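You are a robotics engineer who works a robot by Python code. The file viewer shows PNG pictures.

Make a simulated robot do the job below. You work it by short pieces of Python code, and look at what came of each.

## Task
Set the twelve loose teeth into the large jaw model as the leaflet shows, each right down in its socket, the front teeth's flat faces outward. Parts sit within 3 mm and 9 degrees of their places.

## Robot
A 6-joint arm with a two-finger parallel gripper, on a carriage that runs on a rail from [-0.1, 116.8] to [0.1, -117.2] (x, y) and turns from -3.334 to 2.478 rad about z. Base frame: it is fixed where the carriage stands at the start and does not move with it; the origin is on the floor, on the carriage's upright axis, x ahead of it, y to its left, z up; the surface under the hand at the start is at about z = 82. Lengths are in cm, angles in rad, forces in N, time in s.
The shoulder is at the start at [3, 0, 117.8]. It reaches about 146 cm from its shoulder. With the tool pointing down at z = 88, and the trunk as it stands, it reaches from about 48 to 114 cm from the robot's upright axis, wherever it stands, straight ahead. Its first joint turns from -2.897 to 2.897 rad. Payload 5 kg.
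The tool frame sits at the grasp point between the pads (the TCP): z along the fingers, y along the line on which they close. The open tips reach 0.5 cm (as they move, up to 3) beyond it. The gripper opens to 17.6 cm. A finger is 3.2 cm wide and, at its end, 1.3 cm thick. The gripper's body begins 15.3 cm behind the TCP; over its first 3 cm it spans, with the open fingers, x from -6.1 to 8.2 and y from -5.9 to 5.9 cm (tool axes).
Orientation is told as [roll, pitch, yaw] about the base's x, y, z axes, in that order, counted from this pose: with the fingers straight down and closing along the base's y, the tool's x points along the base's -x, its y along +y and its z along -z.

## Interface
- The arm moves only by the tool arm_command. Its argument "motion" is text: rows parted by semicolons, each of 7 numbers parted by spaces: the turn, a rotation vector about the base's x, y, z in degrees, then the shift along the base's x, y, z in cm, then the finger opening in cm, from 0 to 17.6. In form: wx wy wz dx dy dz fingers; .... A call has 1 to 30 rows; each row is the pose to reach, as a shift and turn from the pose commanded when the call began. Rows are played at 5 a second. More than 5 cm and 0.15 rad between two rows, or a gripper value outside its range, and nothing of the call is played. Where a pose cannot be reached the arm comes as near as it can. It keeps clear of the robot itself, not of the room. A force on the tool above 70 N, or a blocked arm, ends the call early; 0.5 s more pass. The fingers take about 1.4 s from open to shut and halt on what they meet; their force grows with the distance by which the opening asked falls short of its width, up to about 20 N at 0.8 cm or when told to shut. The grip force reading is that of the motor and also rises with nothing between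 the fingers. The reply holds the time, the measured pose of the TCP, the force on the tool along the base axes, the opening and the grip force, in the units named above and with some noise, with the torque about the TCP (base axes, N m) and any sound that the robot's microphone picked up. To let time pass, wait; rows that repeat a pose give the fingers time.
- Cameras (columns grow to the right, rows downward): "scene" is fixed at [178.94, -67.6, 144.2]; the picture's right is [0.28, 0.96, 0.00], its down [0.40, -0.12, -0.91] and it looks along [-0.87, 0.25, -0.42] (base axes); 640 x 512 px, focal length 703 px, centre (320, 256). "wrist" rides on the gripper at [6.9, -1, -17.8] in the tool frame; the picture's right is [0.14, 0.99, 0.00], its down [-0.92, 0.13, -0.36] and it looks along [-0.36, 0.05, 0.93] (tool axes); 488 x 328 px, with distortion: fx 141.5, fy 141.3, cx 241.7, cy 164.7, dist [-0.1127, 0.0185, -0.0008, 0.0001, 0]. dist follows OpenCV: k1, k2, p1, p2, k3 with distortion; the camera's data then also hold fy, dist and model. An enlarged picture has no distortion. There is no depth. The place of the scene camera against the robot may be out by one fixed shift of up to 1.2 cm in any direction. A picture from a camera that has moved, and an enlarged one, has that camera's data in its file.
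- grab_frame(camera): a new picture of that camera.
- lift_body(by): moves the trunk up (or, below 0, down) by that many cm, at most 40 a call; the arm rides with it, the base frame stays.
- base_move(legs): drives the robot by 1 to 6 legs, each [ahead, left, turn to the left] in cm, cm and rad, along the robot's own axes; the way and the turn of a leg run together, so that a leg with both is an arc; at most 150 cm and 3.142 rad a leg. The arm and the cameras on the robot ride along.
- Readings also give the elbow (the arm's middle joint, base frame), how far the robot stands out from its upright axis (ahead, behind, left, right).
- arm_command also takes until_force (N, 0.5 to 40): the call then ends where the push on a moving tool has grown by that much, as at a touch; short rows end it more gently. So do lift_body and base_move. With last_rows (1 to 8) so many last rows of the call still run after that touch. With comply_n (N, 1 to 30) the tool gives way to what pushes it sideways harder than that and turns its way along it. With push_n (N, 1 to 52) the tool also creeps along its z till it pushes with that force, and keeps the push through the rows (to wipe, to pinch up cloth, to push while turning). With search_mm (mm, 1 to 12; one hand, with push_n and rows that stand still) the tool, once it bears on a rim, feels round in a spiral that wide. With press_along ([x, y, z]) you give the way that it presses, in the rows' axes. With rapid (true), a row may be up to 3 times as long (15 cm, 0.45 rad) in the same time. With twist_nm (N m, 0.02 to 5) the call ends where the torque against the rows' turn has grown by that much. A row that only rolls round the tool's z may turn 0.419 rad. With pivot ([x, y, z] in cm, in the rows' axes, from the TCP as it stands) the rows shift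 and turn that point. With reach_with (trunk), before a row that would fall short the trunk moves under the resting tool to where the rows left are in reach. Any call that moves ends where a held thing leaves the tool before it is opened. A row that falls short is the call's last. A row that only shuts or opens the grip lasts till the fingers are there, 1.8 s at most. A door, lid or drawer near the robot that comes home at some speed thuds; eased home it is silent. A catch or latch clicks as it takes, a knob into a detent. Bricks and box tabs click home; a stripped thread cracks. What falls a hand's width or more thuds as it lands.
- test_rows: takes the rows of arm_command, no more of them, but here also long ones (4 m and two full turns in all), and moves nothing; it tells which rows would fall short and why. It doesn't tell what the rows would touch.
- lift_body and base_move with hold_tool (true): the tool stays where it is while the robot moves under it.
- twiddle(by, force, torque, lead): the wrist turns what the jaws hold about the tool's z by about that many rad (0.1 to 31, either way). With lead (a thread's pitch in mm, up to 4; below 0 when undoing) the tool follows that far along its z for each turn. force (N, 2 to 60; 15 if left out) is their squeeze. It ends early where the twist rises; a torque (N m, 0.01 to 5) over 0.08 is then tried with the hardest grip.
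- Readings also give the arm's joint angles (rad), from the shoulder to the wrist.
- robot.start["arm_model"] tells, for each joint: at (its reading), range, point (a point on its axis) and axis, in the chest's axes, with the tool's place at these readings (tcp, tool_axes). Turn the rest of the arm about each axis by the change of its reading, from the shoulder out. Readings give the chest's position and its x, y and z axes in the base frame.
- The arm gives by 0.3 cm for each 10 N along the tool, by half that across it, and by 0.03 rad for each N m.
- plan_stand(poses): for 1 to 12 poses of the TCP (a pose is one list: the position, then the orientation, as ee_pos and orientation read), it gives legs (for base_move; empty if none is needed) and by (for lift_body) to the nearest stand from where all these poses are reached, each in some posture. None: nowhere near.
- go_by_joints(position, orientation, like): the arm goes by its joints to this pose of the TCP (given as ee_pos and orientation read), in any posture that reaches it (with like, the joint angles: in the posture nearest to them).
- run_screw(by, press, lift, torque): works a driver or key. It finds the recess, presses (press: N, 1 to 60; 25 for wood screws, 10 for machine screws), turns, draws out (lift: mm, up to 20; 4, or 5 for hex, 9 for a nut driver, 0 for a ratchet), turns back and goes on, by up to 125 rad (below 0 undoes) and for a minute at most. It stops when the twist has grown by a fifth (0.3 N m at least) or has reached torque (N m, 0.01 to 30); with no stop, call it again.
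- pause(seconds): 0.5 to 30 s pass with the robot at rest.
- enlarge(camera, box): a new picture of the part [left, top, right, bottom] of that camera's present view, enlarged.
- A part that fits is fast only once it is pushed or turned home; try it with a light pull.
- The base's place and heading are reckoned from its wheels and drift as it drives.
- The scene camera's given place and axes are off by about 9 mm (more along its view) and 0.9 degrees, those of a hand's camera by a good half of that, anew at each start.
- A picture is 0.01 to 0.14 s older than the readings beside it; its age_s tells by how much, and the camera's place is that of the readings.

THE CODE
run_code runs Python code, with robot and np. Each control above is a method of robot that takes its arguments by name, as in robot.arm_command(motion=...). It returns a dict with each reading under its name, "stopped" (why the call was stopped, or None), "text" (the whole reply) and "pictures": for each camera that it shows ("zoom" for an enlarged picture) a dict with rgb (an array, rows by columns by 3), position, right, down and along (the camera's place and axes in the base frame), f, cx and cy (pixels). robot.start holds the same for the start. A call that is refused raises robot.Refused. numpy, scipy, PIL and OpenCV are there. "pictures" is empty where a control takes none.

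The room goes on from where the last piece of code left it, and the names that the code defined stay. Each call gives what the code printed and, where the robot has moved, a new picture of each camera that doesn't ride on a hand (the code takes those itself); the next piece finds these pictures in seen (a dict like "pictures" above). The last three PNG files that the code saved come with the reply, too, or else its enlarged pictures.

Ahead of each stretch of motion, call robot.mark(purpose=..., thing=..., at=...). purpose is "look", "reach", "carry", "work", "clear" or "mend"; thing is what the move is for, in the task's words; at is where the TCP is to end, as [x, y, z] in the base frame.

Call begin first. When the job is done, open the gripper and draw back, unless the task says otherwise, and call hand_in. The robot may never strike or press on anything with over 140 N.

Request:
begin()

```text
The code runs in /workdir/runs/start0.
time_s: 0.0
ee_pos: [75.61, -33.07, 101.47]
orientation: [0.001, 0.0, -0.001]
ft_force: [0.5, 0.4, -0.3]
ft_torque: [-0.01, -0.02, -0.03]
grip_width: 17.58
gripper_force: 0.0
joint angles: [0.428, 0.677, 0.0, 1.7, 0.0, 0.764, -0.428]
elbow: [43.01, -18.39, 165.72]
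trunk travel left (down, up): [-14.5, 20.5]
robot x, y, heading: [0.3, 0.12, -0.003]
stands out: [82.8, 24.7, 139.8, 140.2]
chest position: [-0.06, 0.02, 117.83]
chest axes: [[1.0, 0.0, 0.0], [0.0, 1.0, 0.0], [0.0, 0.0, 1.0]]
at 0 s; pictures: scene
```

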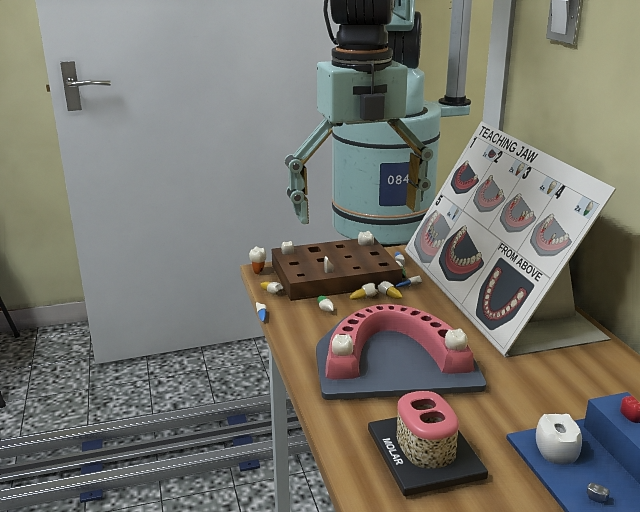

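```python
from PIL import Image
import cv2, json
def save(p,name):
    Image.fromarray(np.asarray(p['rgb']).astype(np.uint8)).save(name)
print(robot.start.keys())
print(robot.start['arm_model'])
r=robot.enlarge(camera='scene',box=[400,110,630,360]); save(r['pictures']['zoom'],'leaf.png')
print({k:(v if k!='rgb' else v.shape) for k,v in r['pictures']['zoom'].items()})
r=robot.enlarge(camera='scene',box=[235,210,435,350]); save(r['pictures']['zoom'],'tray.png')
r=robot.grab_frame(camera='wrist'); save(r['pictures']['wrist'],'w.png')
print({k:(v if k!='rgb' else v.shape) for k,v in r['pictures']['wrist'].items()})
```

```text
dict_keys(['stopped', 'text', 'time_s', 'ee_pos', 'orientation', 'ft_force', 'ft_torque', 'grip_width', 'gripper_force', 'joint angles', 'elbow', 'trunk travel left (down, up)', 'robot x, y, heading', 'stands out', 'chest position', 'chest axes', 'pictures', 'arm_model'])
{'at': [0.42778, 0.67719, 0.0, 1.69978, 0.0, 0.7648, -0.42778], 'range': [[-2.86234, 2.86234], [-1.46608, 2.05949], [0.0, 0.0], [0.03491, 2.56563], [-2.86234, 2.86234], [-2.00713, 2.00713], [-3.00197, 3.00197]], 'point': [[3.0, 0.0, -17.8], [3.0, 0.0, 0.0], [14.11, -5.06, 15.19], [43.23, -18.34, 47.81], [55.67, -24.01, 40.06], [75.82, -33.19, 16.98], [75.82, -33.19, 9.98]], 'axis': [[0.0, 0.0, -1.0], [0.4148, 0.9099, 0.0], [0.0, 0.0, 0.0], [0.4148, 0.9099, 0.0], [0.63, -0.2872, -0.7216], [0.4147, 0.9099, 0.0], [0.0, 0.0, -1.0]], 'slides': [False, False, False, False, False, False, False], 'tcp': [75.82, -33.19, -16.32], 'tool_axes': [[-1.0, -0.0001, 0.0], [-0.0001, 1.0, 0.0], [0.0, 0.0, -1.0]]}
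{'position': array([178.94, -67.6 , 144.2 ]), 'right': array([0.2768, 0.9609, 0.    ]), 'down': array([ 0.3992, -0.115 , -0.9096]), 'along': array([-0.8741,  0.2518, -0.4154]), 'f': 1440.5, 'cx': -15.4, 'cy': 299.0, 'age_s': 0.036, 'rgb': (512, 640, 3)}
{'position': array([ 68.78, -34.27, 119.2 ]), 'right': array([-1.376e-01,  9.905e-01, -9.000e-04]), 'down': array([0.9231, 0.1285, 0.3625]), 'along': array([ 0.3592,  0.049 , -0.9319]), 'f': 141.5, 'cx': 241.7, 'cy': 164.7, 'fy': 141.3, 'dist': array([-1.127e-01,  1.850e-02, -8.000e-04,  1.000e-04,  0.000e+00]), 'model': 'radial', 'age_s': 0.022, 'rgb': (328, 488, 3)}
at 0 s; pictures: leaf.png, tray.png, w.png
```

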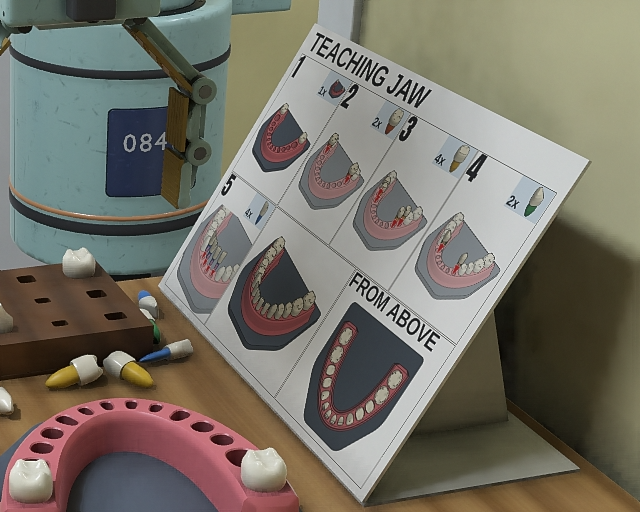

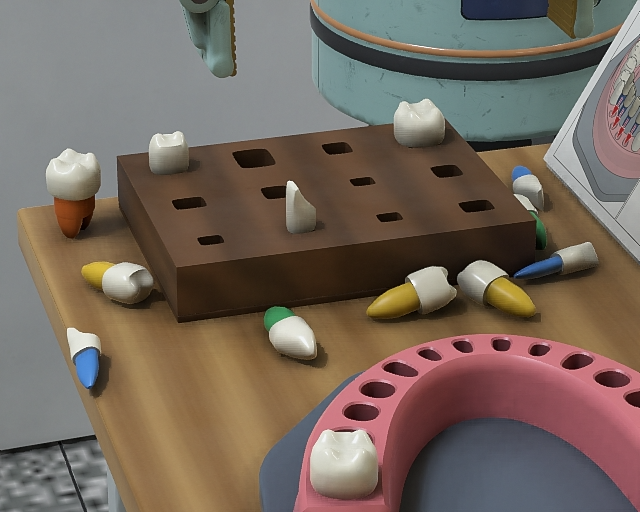

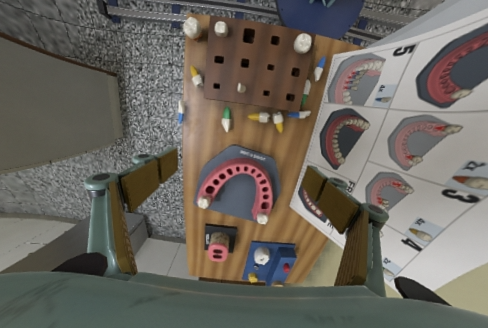

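```python
def Z(cam,box,name):
    r=robot.enlarge(camera=cam,box=box); p=r['pictures']['zoom']; save(p,name); return p
p=Z('scene',[440,130,547,215],'a.png')
p=Z('scene',[510,165,617,265],'b.png')
p=Z('scene',[460,235,567,340],'c.png')
```

```text
at 0 s; pictures: a.png, b.png, c.png
```

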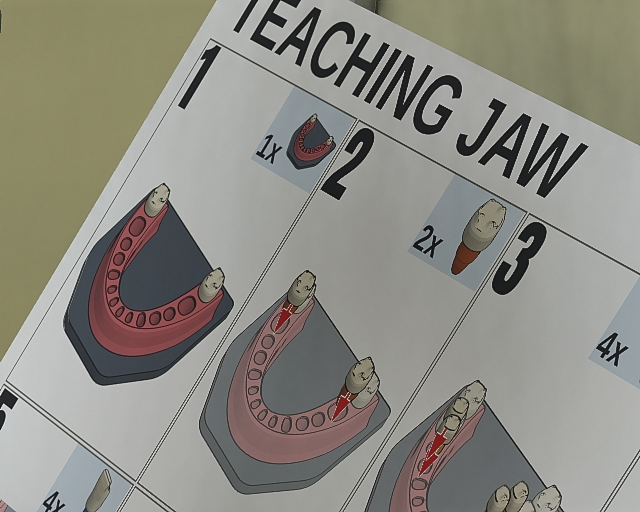

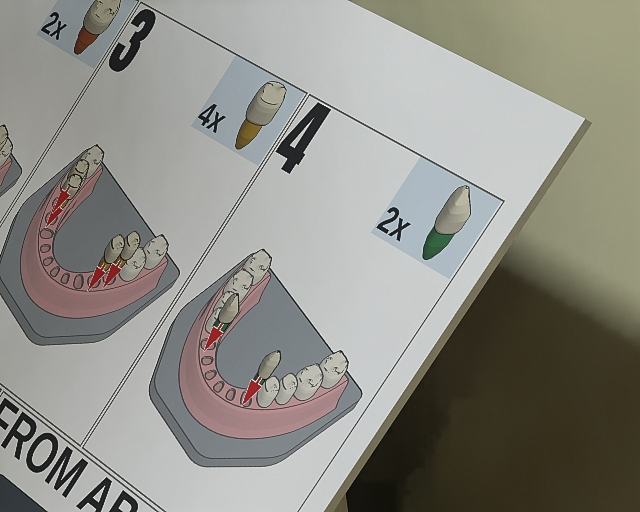

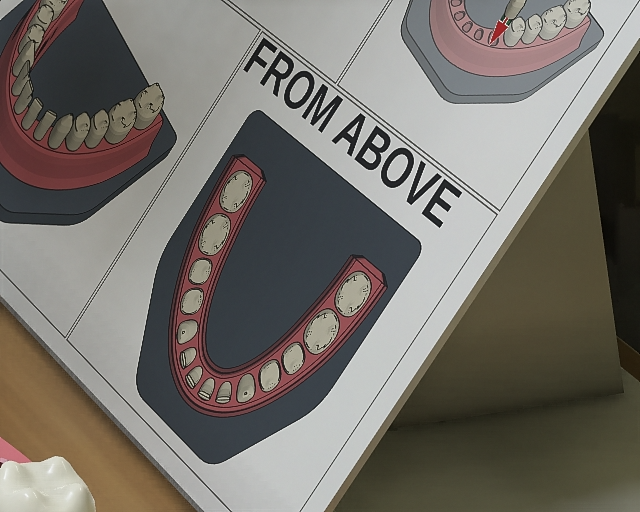

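```python
w0a=Z('wrist',[170,5,340,140],'a.png')
w0b=Z('wrist',[185,140,290,235],'b.png')
p=Z('wrist',[290,20,488,260],'c.png')
print({k:(v if k!='rgb' else v.shape) for k,v in w0a.items()})
```

```text
{'position': array([ 68.78, -34.27, 119.2 ]), 'right': array([-1.376e-01,  9.905e-01, -9.000e-04]), 'down': array([0.9231, 0.1285, 0.3625]), 'along': array([ 0.3592,  0.049 , -0.9319]), 'f': 278.8, 'cx': 211.6, 'cy': 376.3, 'age_s': 0.022, 'rgb': (327, 488, 3)}
at 0 s; pictures: a.png, b.png, c.png
```

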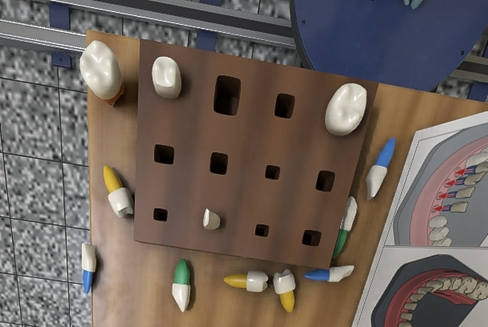

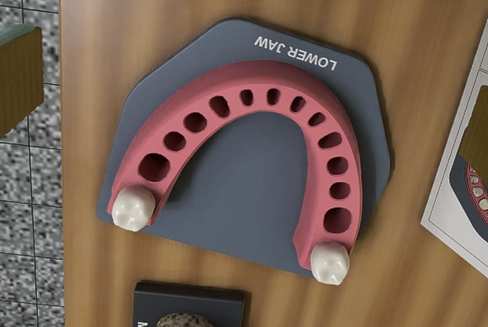

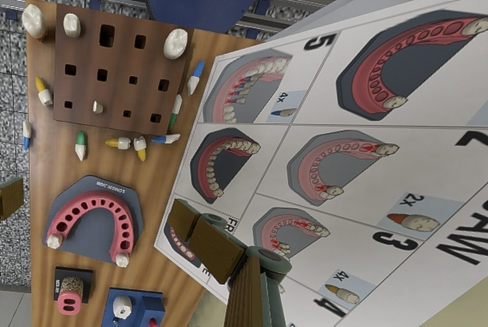

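```python
g0=Z('scene',[270,20,470,240],'a.png')
s0a=Z('scene',[236,230,343,330],'b.png')
s0b=Z('scene',[325,225,432,310],'c.png')
```

```text
at 0 s; pictures: a.png, b.png, c.png
```

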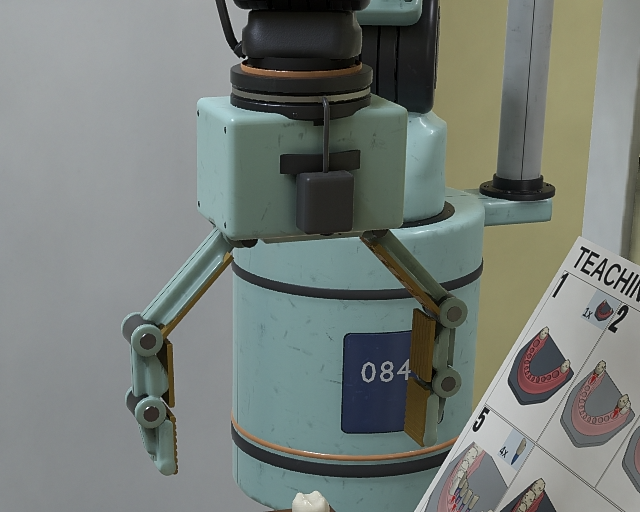

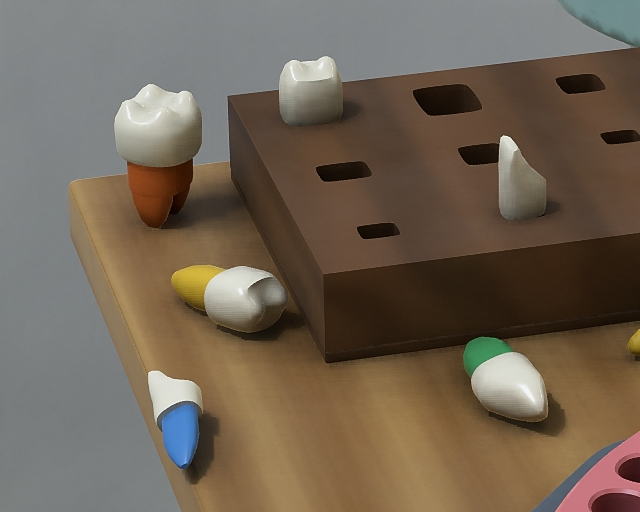

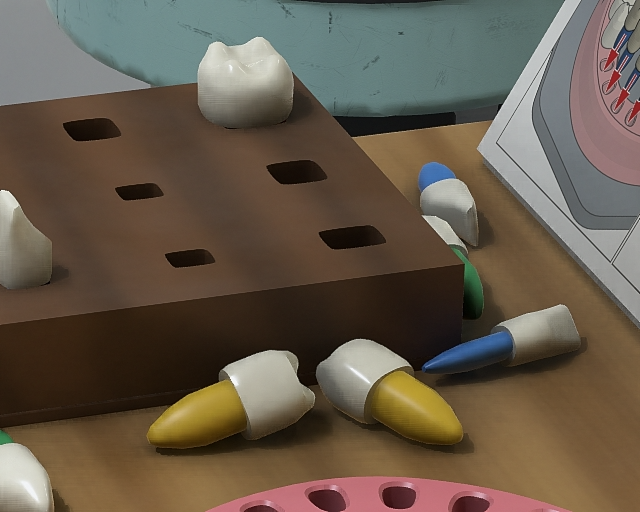

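```python
def up(p,name,s=2):
    im=Image.fromarray(np.asarray(p['rgb']).astype(np.uint8)); im.resize((im.width*s,im.height*s),Image.BICUBIC).save(name)
w1=Z('wrist',[170,55,251,135],'a.png'); up(w1,'a.png')
w2=Z('wrist',[245,50,335,140],'b.png'); up(w2,'b.png')
w3=Z('wrist',[175,10,256,64],'c.png'); up(w3,'c.png')
for w in (w1,w2,w3): print(w['f'],w['cx'],w['cy'],w['rgb'].shape)
```

```text
505.6 368.0 434.1 (327, 488, 3)
438.6 74.4 404.3 (327, 488, 3)
622.8 379.9 798.3 (327, 488, 3)
at 0 s; pictures: a.png, b.png, c.png
```

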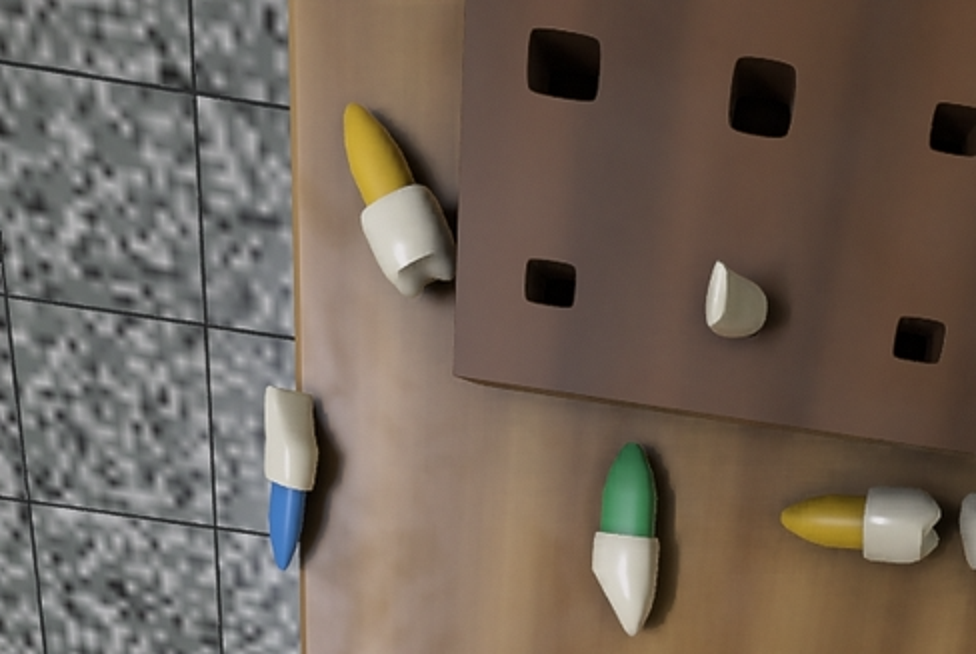

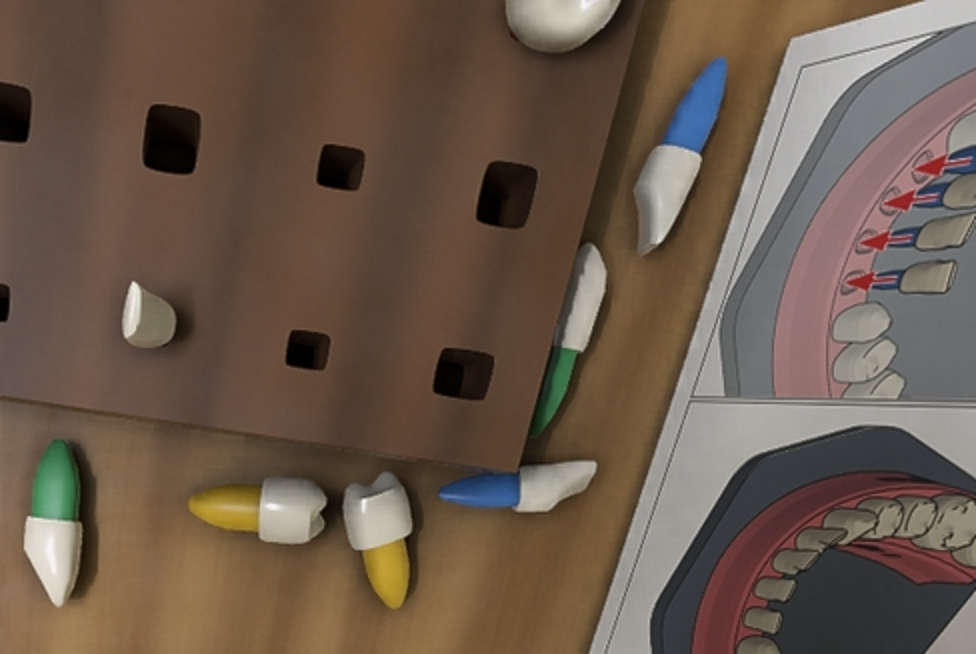

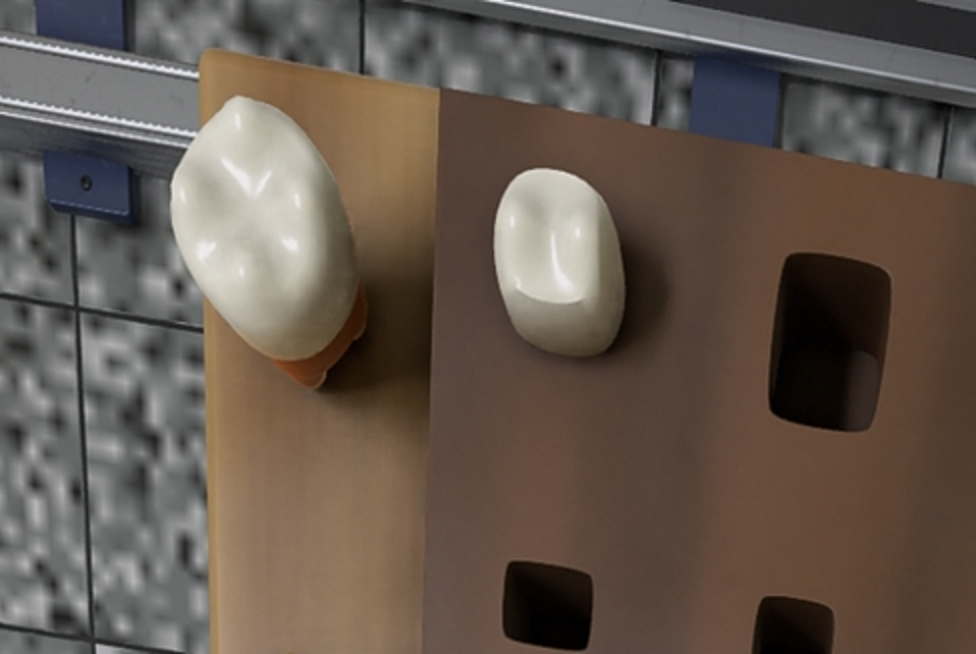

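```python
from scipy.spatial.transform import Rotation as Rot
from scipy.optimize import least_squares
from PIL import ImageDraw
import pickle
np.set_printoptions(precision=3,suppress=True,linewidth=160)
R0=np.diag([-1.,1,-1])
def Rof(o): return Rot.from_euler('xyz',o).as_matrix()@R0
def oof(R): return Rot.from_matrix(R@R0.T).as_euler('xyz')
def camR(p): return np.stack([p['right'],p['down'],p['along']],1)
def proj(p,X):
    X=np.asarray(X,float); c=(X-p['position'])@camR(p)
    x=c[...,0]/c[...,2]; y=c[...,1]/c[...,2]
    if 'dist' in p:
        k1,k2,p1,p2,k3=p['dist']; r2=x*x+y*y; s=1+k1*r2+k2*r2*r2
        x,y=x*s+2*p1*x*y+p2*(r2+2*x*x), y*s+p1*(r2+2*y*y)+2*p2*x*y
    return np.stack([p['f']*x+p['cx'],p.get('fy',p['f'])*y+p['cy']],-1)
def ray(p,uv):
    uv=np.asarray(uv,float)
    d=np.stack([(uv[...,0]-p['cx'])/p['f'],(uv[...,1]-p['cy'])/p['f'],np.ones(uv.shape[:-1])],-1)@camR(p).T
    return d/np.linalg.norm(d,axis=-1,keepdims=True)
def onz(p,uv,z):
    d=ray(p,uv); t=(z-p['position'][2])/d[...,2]; return p['position']+d*t[...,None]
def tri(obs):
    A=np.zeros((3,3));b=np.zeros(3)
    for p,uv in obs:
        d=ray(p,uv);M=np.eye(3)-np.outer(d,d);A+=M;b+=M@p['position']
    X=np.linalg.solve(A,b)
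    return X,[np.linalg.norm(np.cross(ray(p,uv),X-p['position'])) for p,uv in obs]
def tiles(cam,box,step):
    out=[]
    sx,sy=step
    for y in np.arange(box[1],box[3],sy*0.85):
        for x in np.arange(box[0],box[2],sx*0.85):
            out.append(robot.enlarge(camera=cam,box=[int(x),int(y),int(x+sx),int(y+sy)])['pictures']['zoom'])
    return out
def ortho(ps,xr,yr,z,s=40,name=None,grid=True):
    xs=np.arange(xr[0],xr[1],1/s); ys=np.arange(yr[0],yr[1],1/s)
    X,Y=np.meshgrid(xs,ys,indexing='ij'); P=np.stack([X,Y,np.full_like(X,z)],-1)
    acc=np.zeros(X.shape+(3,));W=np.zeros(X.shape)
    for p in ps:
        uv=proj(p,P).astype(np.float32); h,w=p['rgb'].shape[:2]
        wt=np.clip(np.minimum(np.minimum(uv[...,0],w-1-uv[...,0]),np.minimum(uv[...,1],h-1-uv[...,1])),0,30)
        acc+=cv2.remap(np.asarray(p['rgb']).astype(np.float32),uv[...,0],uv[...,1],cv2.INTER_CUBIC)*wt[...,None];W+=wt
    im=np.clip(acc/np.maximum(W,1e-6)[...,None],0,255).astype(np.uint8)
    if name:
        I=Image.fromarray(im);d=ImageDraw.Draw(I)
        if grid:
            st=1 if s>=35 else 2
            for x in range(int(np.ceil(xr[0])),int(xr[1])+1):
                if x%st: continue
                d.text((2,(x-xr[0])*s-5),str(x),fill=(0,255,255))
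                for y in range(int(np.ceil(yr[0])),int(yr[1])+1):
                    if y%st: continue
                    u,v=(y-yr[0])*s,(x-xr[0])*s; d.line([u-2,v,u+2,v],fill=(0,255,255)); d.line([u,v-2,u,v+2],fill=(0,255,255))
            for y in range(int(np.ceil(yr[0])),int(yr[1])+1):
                if y%st==0: d.text(((y-yr[0])*s-8,2),str(y),fill=(0,255,255))
        I.save(name)
    return im
W0=tiles('wrist',[165,0,320,215],(81,54))
S0=tiles('scene',[232,215,480,390],(107,85))
print(len(W0),len(S0),W0[0]['f'],S0[0]['f'])
r=robot.enlarge(camera='wrist',box=[100,100,200,200]); print(r.keys(), r['text'])
_=ortho(W0,[40,76],[-52,-12],83,s=28,name='a.png')
_=ortho(W0,[74,104],[-46,-16],86,s=32,name='b.png')
```

```text
15 9 601.8 4207.0
dict_keys(['stopped', 'text', '2.85 times; it has an f, cx and cy of its own', 'pictures']) 2.85 times; it has an f, cx and cy of its own
at 0 s; pictures: a.png, b.png
```

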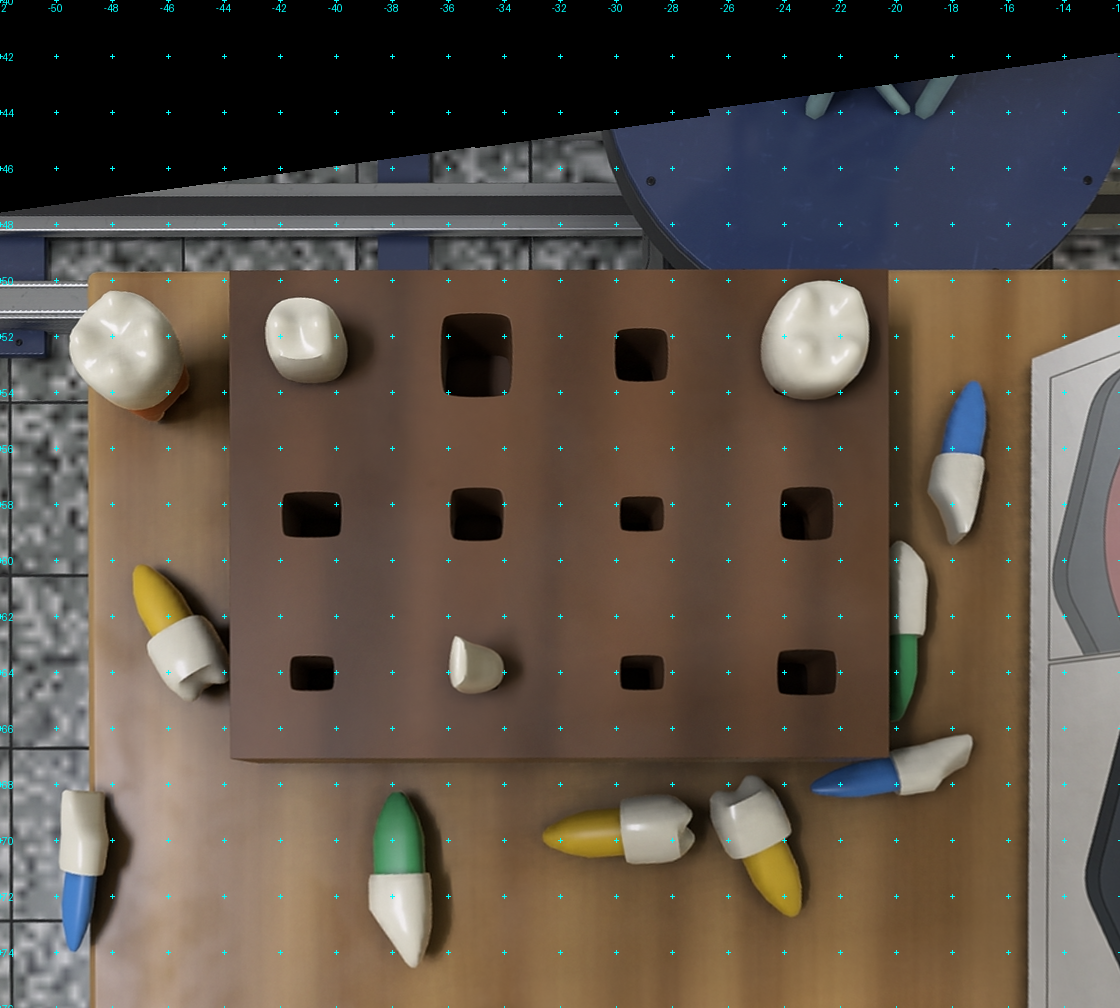

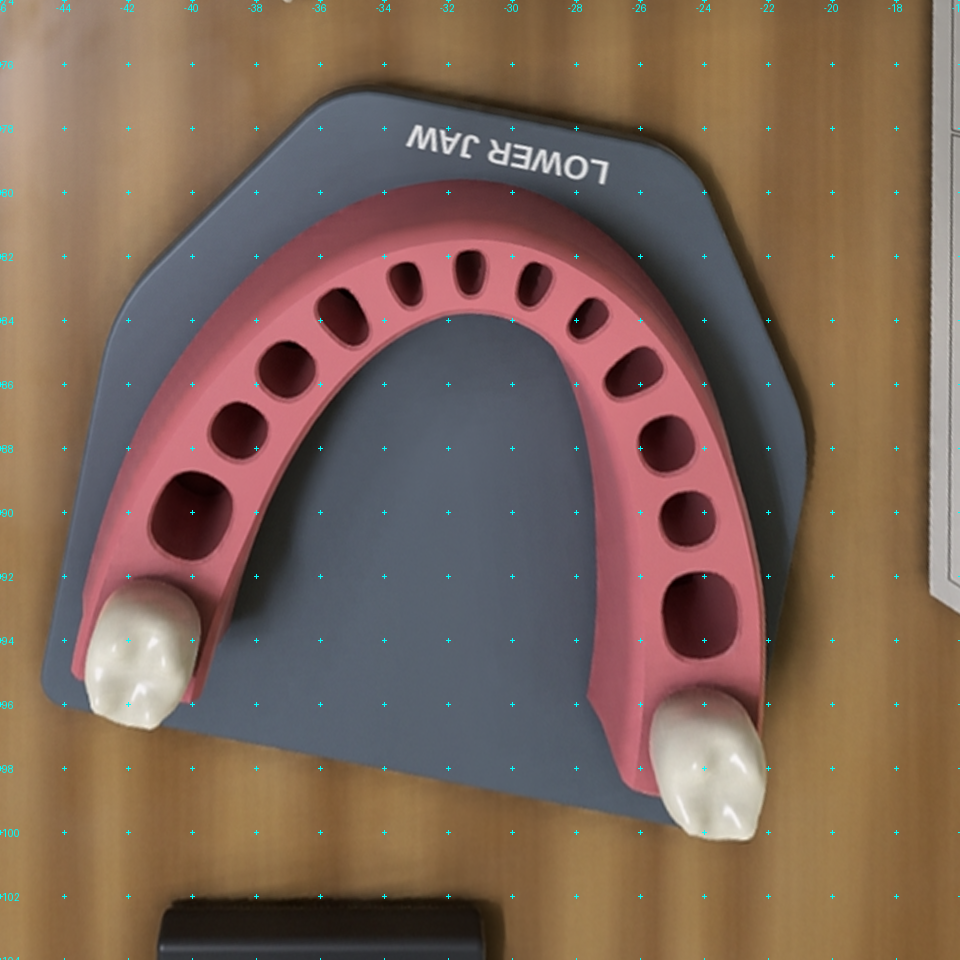

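```python
_=ortho(S0,[44,78],[-52,-12],85.5,s=28,name='a.png')
_=ortho(S0,[74,104],[-46,-16],86,s=32,name='b.png')
gz=Z('scene',[275,140,382,228],'c.png')
gz2=Z('scene',[350,125,457,215],'d.png')
```

```text
at 0 s; pictures: b.png, c.png, d.png
```

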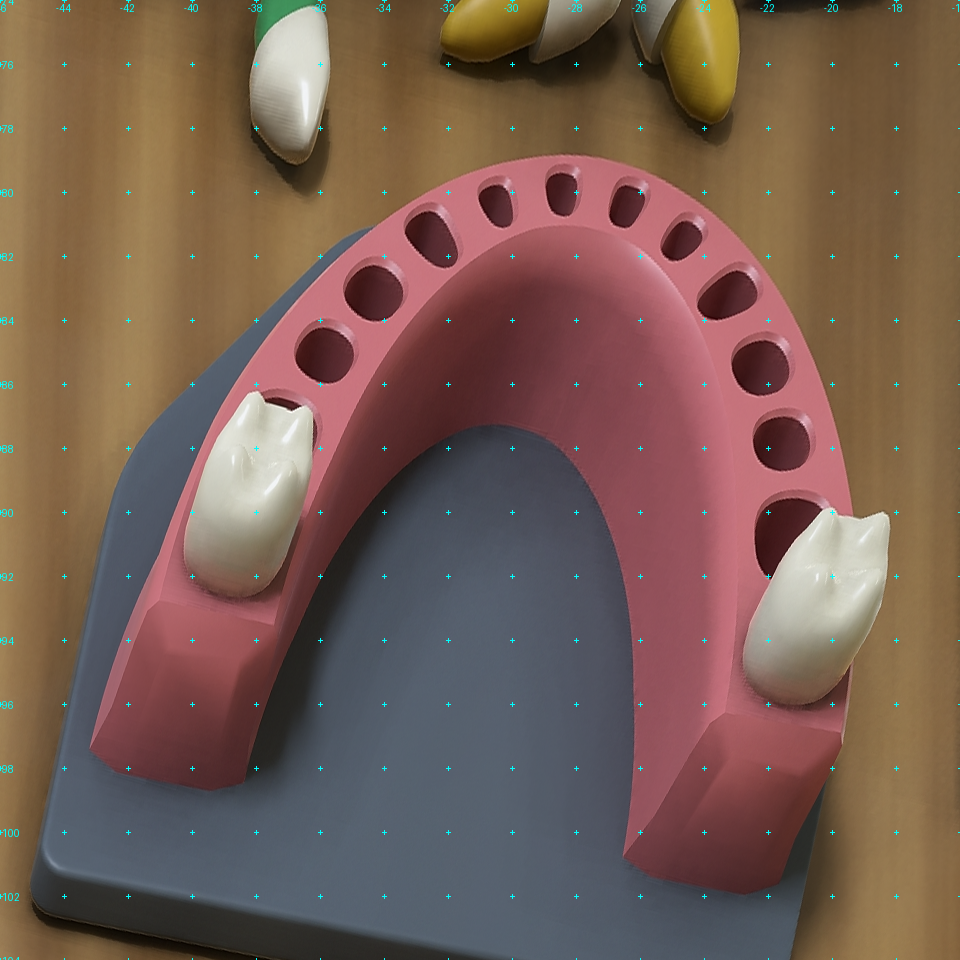

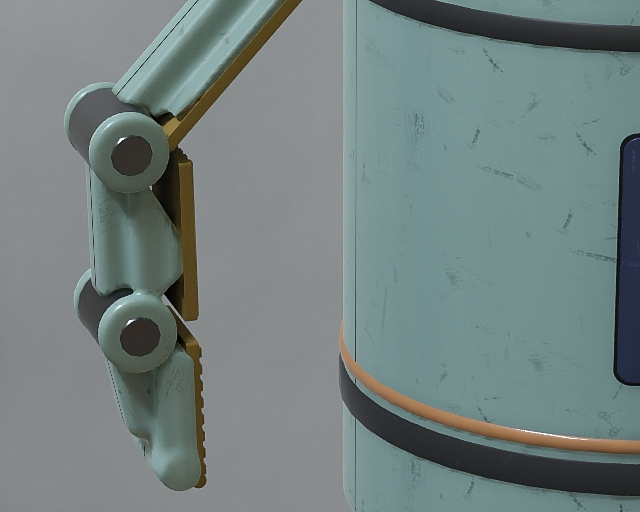

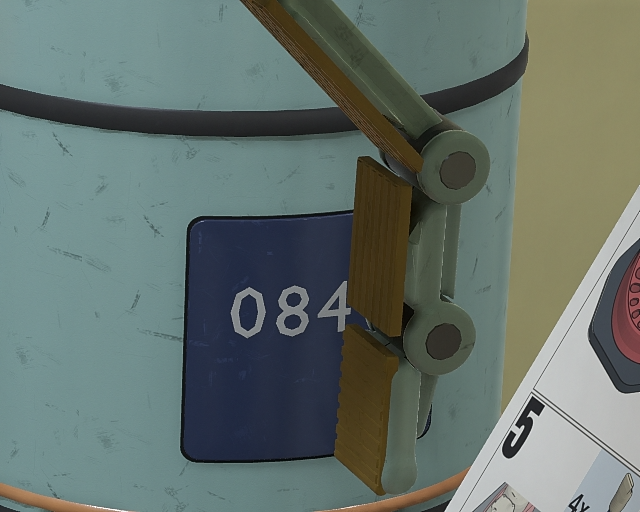

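View /workdir/runs/start0/a.png

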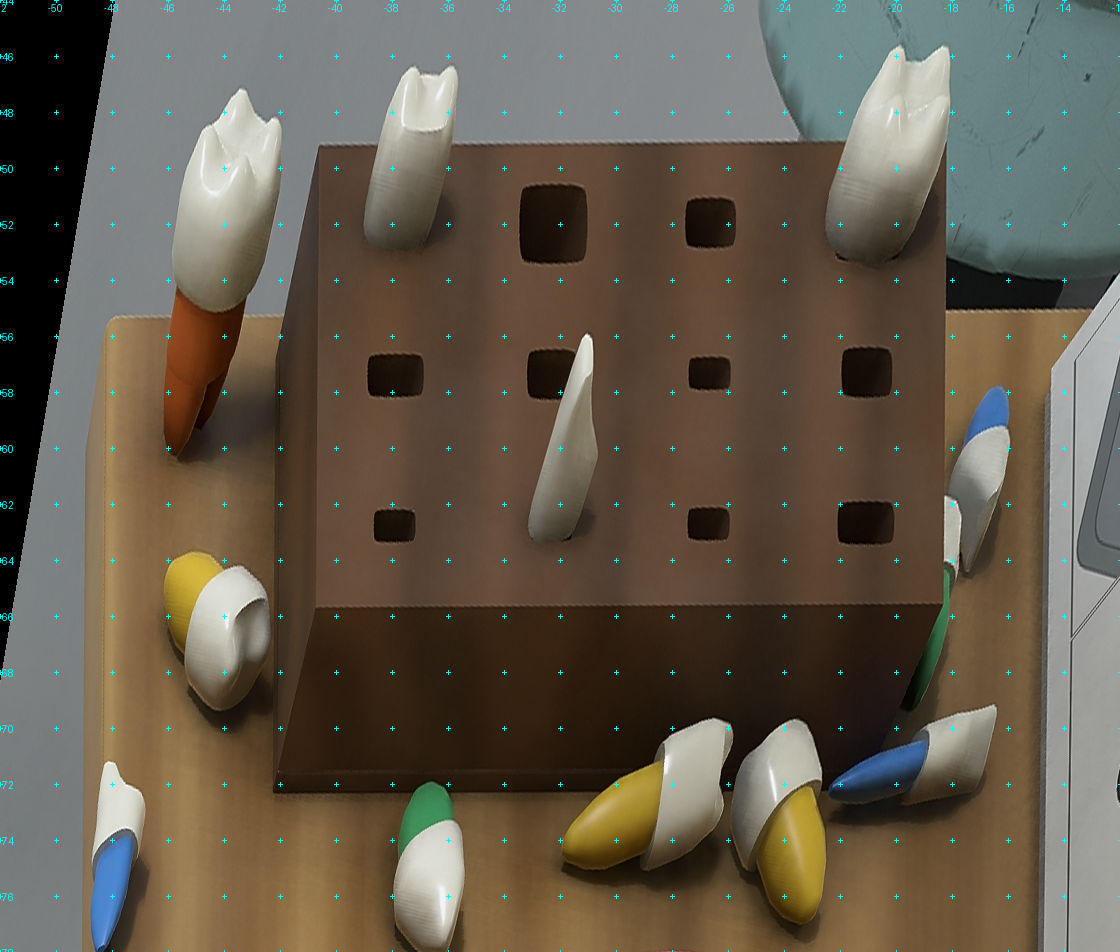

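```python
fl=Z('wrist',[105,140,190,215],'a.png'); up(fl,'a.png')
fr=Z('wrist',[290,155,380,240],'b.png'); up(fr,'b.png')
gz3=Z('scene',[385,165,447,215],'c.png'); up(gz3,'c.png')
print(gz3['f'],gz3['cx'],gz3['cy'])
```

```text
7202.3 -663.0 931.8
at 0 s; pictures: a.png, b.png, c.png
```

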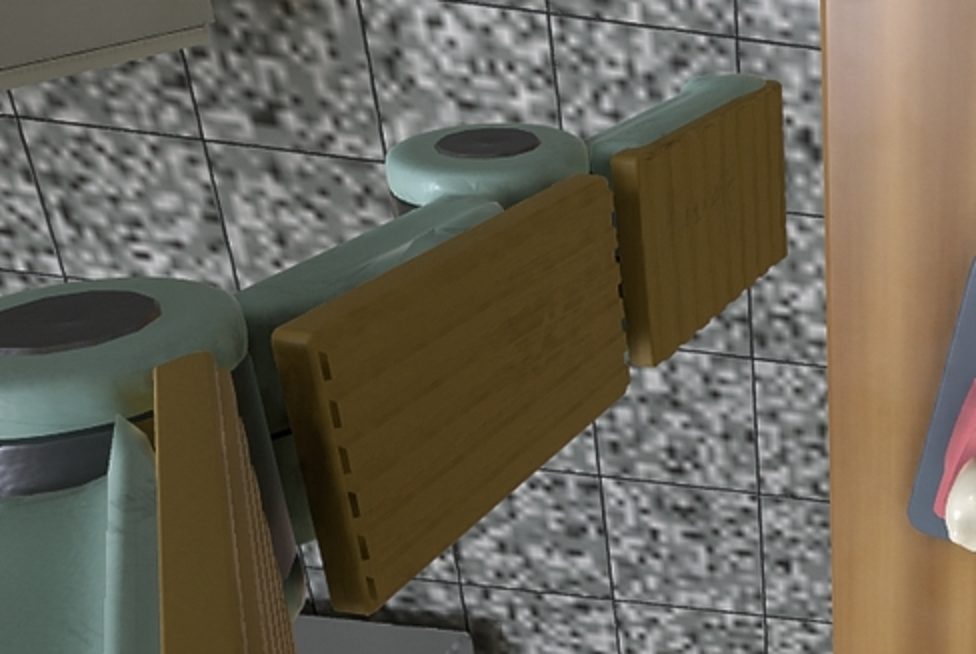

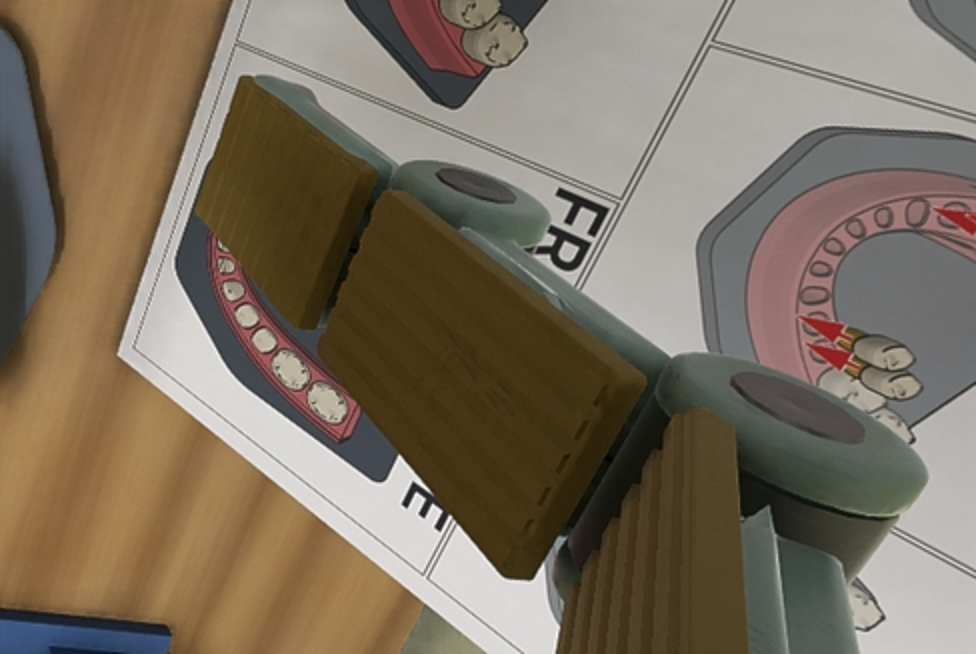

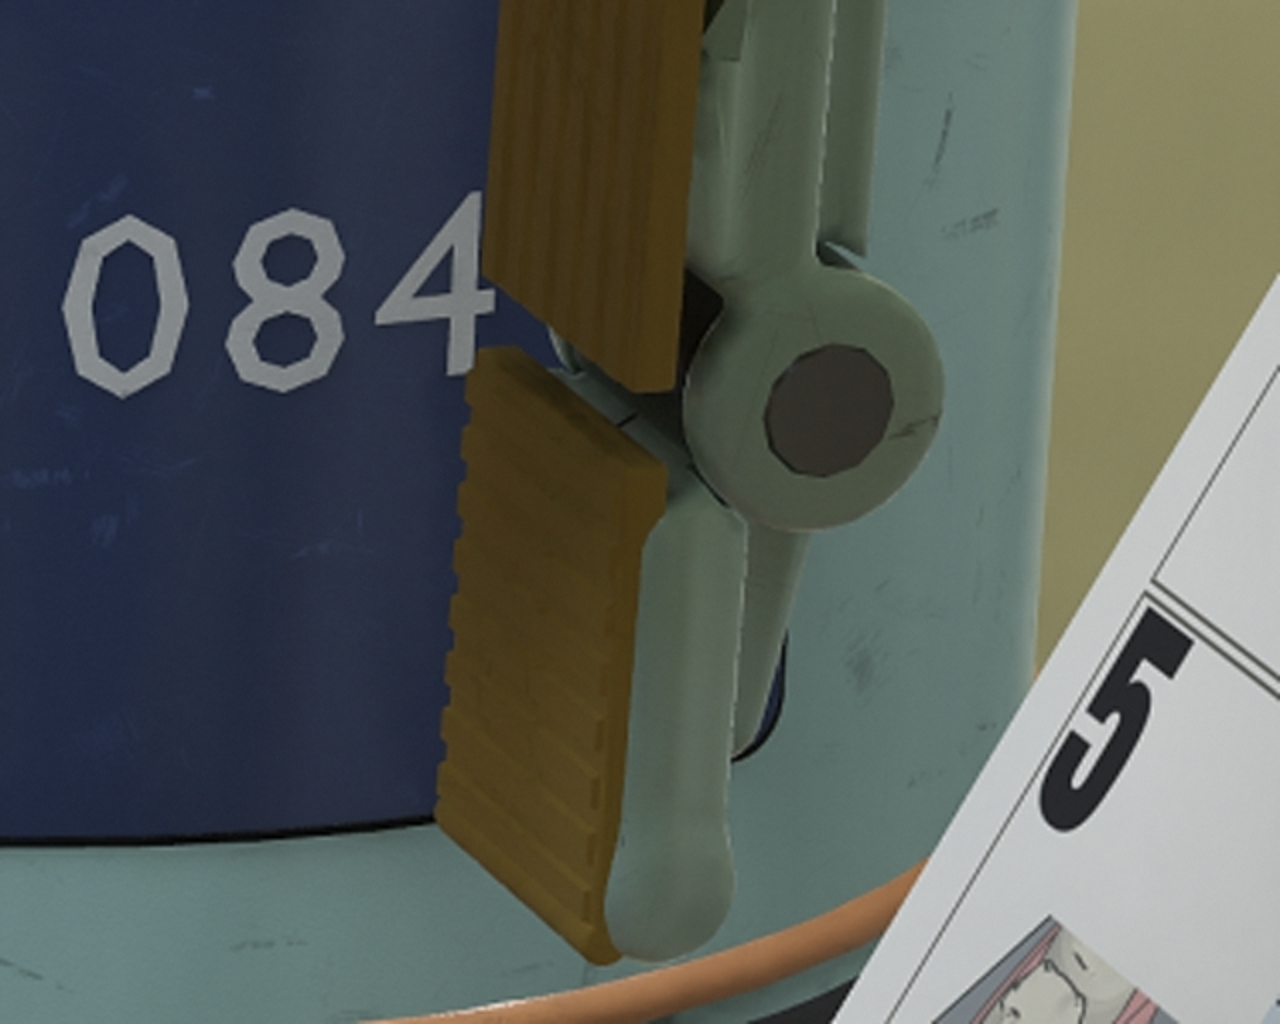

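```python
def meta(p): return {k:v for k,v in p.items() if k!='rgb'}
def isw(p): return abs(p['position'][0]-178.94)>1
def orthoR(p):
    U,_,Vt=np.linalg.svd(camR(p)); return U@Vt
OBS=[]  # (iswrist, pos, R, xy normalised, id, sigma(rad), toolpose)
def addpix(p,uv,id,sig=1.0,tool=None,s=1):
    uv=(np.array(uv,float)+0.5)/s-0.5
    OBS.append(dict(w=isw(p),pos=np.array(p['position']),R=orthoR(p),xy=np.array([(uv[0]-p['cx'])/p['f'],(uv[1]-p['cy'])/p['f']]),id=id,sig=sig,tool=tool))
def addpt(p,X,id,sig=1.0):
    c=(np.array(X)-p['position'])@camR(p)
    OBS.append(dict(w=isw(p),pos=np.array(p['position']),R=orthoR(p),xy=c[:2]/c[2],id=id,sig=sig,tool=None))
print([ (w['position']) for w in W0[:6]])
T0=(np.array(robot.start['ee_pos']),Rof(robot.start['orientation']))
# sig in cm
wt=dict(h12=(476.5,355),h13=(641,354.5),h21=(311.5,514.5),h22=(477,514),h23=(641.5,513.5),h24=(806.5,513.5),h31=(312,673),h33=(642,672.5),h34=(806.5,672.5),c1=(230,270),c2=(888,270),c3=(888.5,757),c4=(231,759))
st=dict(h12=(553,224),h13=(710.5,222.5),h21=(395.5,375),h23=(709.5,373),h24=(867,372),h31=(394.5,525.5),h33=(708.5,523),h34=(865.5,522.5),c1=(319,145),c2=(946,141),c3=(943,603),c4=(316,607))
for k,(u,v) in wt.items():
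    if k!='h22': addpt(W0[0],[40+v/28,-52+u/28,83],k,0.03)
for k,(u,v) in st.items(): addpt(S0[0],[44+v/28,-52+u/28,85.5],k,0.03)
wj=dict(LP2=(238,432),LP1=(287,371),LC=(342,319),LI2=(405,286),LI1=(470,275),RI1=(535,286),RI2=(588,320),RC=(634,374),RP1=(667,446),RP2=(688,521))
sj=dict(LP2=(327,351),LP1=(376,289),LC=(433,235),LI2=(497,201),LI1=(564,190),RI1=(629,202),RI2=(684,236),RC=(729,291),RP1=(763,364),RP2=(784,439))
for k,(u,v) in wj.items(): addpt(W0[0],[74+v/32,-46+u/32,86],k,0.05)
for k,(u,v) in sj.items(): addpt(S0[0],[74+v/32,-46+u/32,86],k,0.05)
# finger features: id=(name,sx,sy)
addpix(gz,(131.5,155.5),('capU',-1,-1),.03,T0);addpix(gz,(139.5,336.5),('capL',-1,-1),.03,T0)
addpix(gz2,(457.5,170.5),('capU',-1,1),.03,T0);addpix(gz2,(443,341),('capL',-1,1),.03,T0)
addpix(gz,(205,487),('tip',-1,-1),.08,T0)
for uv,id in [((435,820),('tip',1,1)),((590,962),('tip',-1,1)),((472,352),('top',1,1)),((622,470),('top',-1,1))]: addpix(gz3,uv,id,.06,T0,2)
for uv,id,sg in [((487,142),('capL',1,-1),.03),((67,321),('capU',1,-1),.06),((780,84),('tip',1,-1),.06),((786,256),('tip',-1,-1),.06),((636,156),('top',1,-1),.06),((655,366),('top',-1,-1),.06)]: addpix(fl,uv,id,sg,T0,2)
for uv,id,sg in [((477,185),('capL',1,1),.03),((797,407),('capU',1,1),.03),((241,76),('tip',1,1),.06),((194,211),('tip',-1,1),.06),((360,175),('top',1,1),.06),((300,330),('top',-1,1),.06)]: addpix(fr,uv,id,sg,T0,2)
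CAL={True:np.zeros(6),False:np.zeros(6)}
PTS={}
def bundle(verbose=True):
    ids=sorted({o['id'] if o['tool'] is None else o['id'][0] for o in OBS})
    init=dict(capU=[1.9,10.3,-9],capL=[1.9,10.3,-4],tip=[1.6,8.8,.5],top=[1.6,8.8,-3.5])
    x0=[CAL[True],CAL[False]]
    for k in ids:
        if k in PTS: x0.append(PTS[k])
        elif k in init: x0.append(init[k])
        else:
            o=[o for o in OBS if o['id']==k or o['id'][0]==k][0]
            if o['tool'] is not None: x0.append([1.6,2,1]); continue
            d=o['R']@np.r_[o['xy'],1]; x0.append(o['pos']+d*(85-o['pos'][2])/d[2])
    x0=np.concatenate(x0); ix={k:12+3*i for i,k in enumerate(ids)}
    def res(x):
        out=[x[0:3]/np.radians(.4),x[3:6]/.4,x[6:9]/np.radians(.7),x[9:12]/.9]
        dR={True:Rot.from_rotvec(x[0:3]).as_matrix(),False:Rot.from_rotvec(x[6:9]).as_matrix()};dt={True:x[3:6],False:x[9:12]}
        for o in OBS:
            if o['tool'] is None: X=x[ix[o['id']]:ix[o['id']]+3]
            else:
                k,sx,sy=o['id'];X=o['tool'][0]+o['tool'][1]@(x[ix[k]:ix[k]+3]*[sx,sy,1])
            c=((X-o['pos'])@o['R']-dt[o['w']])@dR[o['w']]
            out.append((c[:2]/c[2]-o['xy'])*c[2]/o['sig'])
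        t=x[ix['tip']:ix['tip']+3]; out.append([(t[1]-8.79)/.08,(t[2]-.5)/.3])
        return np.concatenate(out)
    s=least_squares(res,x0,loss='soft_l1',f_scale=2)
    x=s.x;CAL[True]=x[:6];CAL[False]=x[6:12]
    cov=np.sqrt(np.diag(np.linalg.pinv(s.jac.T@s.jac)))
    for k in ids: PTS[k]=x[ix[k]:ix[k]+3]
    if verbose:
        print('rms',np.sqrt(np.mean(s.fun**2)),'wrist',np.degrees(x[:3]),x[3:6],'scene',np.degrees(x[6:9]),x[9:12])
        for k in ids: print(k,PTS[k],cov[ix[k]:ix[k]+3])
    return s
def fix(p):
    q=dict(p);c=CAL[isw(p)];R=orthoR(p);q['position']=p['position']+R@c[3:];R=R@Rot.from_rotvec(c[:3]).as_matrix()
    q['right'],q['down'],q['along']=R.T; return q
s=bundle()
```

```text
[array([ 68.78, -34.27, 119.2 ]), array([ 68.78, -34.27, 119.2 ]), array([ 68.78, -34.27, 119.2 ]), array([ 68.78, -34.27, 119.2 ]), array([ 68.78, -34.27, 119.2 ]), array([ 68.78, -34.27, 119.2 ])]
rms 0.36358562003280886 wrist [-0.07   0.194  0.102] [ 0.112 -0.517 -0.014] scene [-0.127 -0.517  0.113] [-0.773  0.546  1.466]
LC [ 83.141 -35.123  86.604] [0.106 0.053 0.318]
LI1 [ 81.806 -31.207  86.61 ] [0.099 0.052 0.318]
LI2 [ 82.133 -33.205  86.611] [0.101 0.049 0.318]
LP1 [ 84.734 -36.809  86.584] [0.116 0.06  0.318]
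LP2 [ 86.599 -38.289  86.584] [0.128 0.068 0.318]
RC [ 84.844 -26.204  86.599] [0.115 0.078 0.318]
RI1 [ 82.148 -29.229  86.596] [0.101 0.06  0.318]
RI2 [ 83.194 -27.593  86.603] [0.106 0.069 0.318]
RP1 [ 87.052 -25.182  86.6  ] [0.129 0.086 0.318]
RP2 [ 89.338 -24.545  86.615] [0.145 0.092 0.319]
c1 [ 50.571 -42.907  85.444] [0.231 0.096 0.343]
c2 [ 50.529 -21.1    85.436] [0.242 0.118 0.349]
c3 [ 66.689 -21.104  85.474] [0.109 0.109 0.328]
c4 [ 66.749 -42.888  85.469] [0.106 0.09  0.327]
capL [ 1.738 10.701 -4.222] [0.047 0.092 0.251]
capU [ 1.719 10.826 -9.254] [0.061 0.094 0.249]
h12 [ 53.375 -34.746  85.449] [0.208 0.047 0.341]
h13 [ 53.354 -29.284  85.451] [0.21  0.057 0.343]
h21 [ 58.668 -40.203  85.478] [0.163 0.072 0.334]
h23 [ 58.623 -29.279  85.463] [0.165 0.053 0.335]
h24 [ 58.619 -23.809  85.464] [0.167 0.091 0.336]
h31 [ 63.908 -40.193  85.472] [0.124 0.07  0.329]
h33 [ 63.891 -29.277  85.483] [0.125 0.05  0.33 ]
h34 [ 63.889 -23.824  85.48 ] [0.127 0.089 0.33 ]
tip [1.604 8.921 0.304] [0.033 0.075 0.257]
top [ 1.561  9.057 -3.822] [0.036 0.083 0.254]
at 0 s; pictures: none, as the robot has not moved
```

```python
FULL={}
def zoomat(cam,X,half=None,f=None):
    """enlarged picture centred on base point X, half = half height in cm"""
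    p=robot.grab_frame(camera=cam)['pictures'][cam]; FULL[cam]=p; q=fix(p)
    uv=proj(q,X); d=(np.array(X)-q['position'])@q['along']
    h=max(half/d*p['f'],4); w=h*(1.25 if cam=='scene' else 1.49)
    H,Wd=p['rgb'].shape[:2]
    box=[max(0,uv[0]-w),max(0,uv[1]-h),min(Wd,uv[0]+w),min(H,uv[1]+h)]
    return robot.enlarge(camera=cam,box=[int(round(b)) for b in box])['pictures']['zoom']
def show(p,name,s=2,pts=None,lines=None,ticks=True):
    im=Image.fromarray(np.asarray(p['rgb']).astype(np.uint8)); im=im.resize((int(im.width*s),int(im.height*s)),Image.BICUBIC); d=ImageDraw.Draw(im); q=fix(p)
    if pts is not None:
        for X in pts:
            u,v=(proj(q,X)+.5)*s-.5; d.line([u-4,v,u+4,v],fill=(255,0,0)); d.line([u,v-4,u,v+4],fill=(255,0,0))
    if lines is not None:
        for L in lines:
            uv=(proj(q,L)+.5)*s-.5; d.line([tuple(a) for a in uv],fill=(0,255,255))
    if name: im.save(name)
    return im
S=fix(robot.start['pictures']['scene'])
print('root tips',onz(fix(s0a),[(155,226),(176,213)],82))
print('tray bottom corner',tri([(fix(s0a),(326,361))]+[(dict(position=np.array([66.749,-42.888,100]),right=np.array([0,1.,0]),down=np.array([1.,0,0]),along=np.array([0,0,-1.]),f=1,cx=0,cy=0),(0,0))]))
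print('leaflet bottom',onz(S,[(405,250),(505,355)],82.1))
m1s=zoomat('scene',[54,-46.5,85],3.5); show(m1s,'a.png',1.5)
m1w=zoomat('wrist',[54,-46.5,85],3.5); show(m1w,'b.png')
_=ortho([fix(w) for w in W0],[48,76],[-52,-12],82.9,s=28,name='c.png')
```

```text
root tips [[ 54.271 -46.679  82.   ]
 [ 53.372 -45.677  82.   ]]
tray bottom corner (array([ 66.748, -42.893,  81.984]), [np.float64(0.0055828747872909345), np.float64(0.005582874787289139)])
leaflet bottom [[ 51.835 -14.491  82.1  ]
 [ 94.181 -14.536  82.1  ]]
at 0 s; pictures: a.png, b.png, c.png
```

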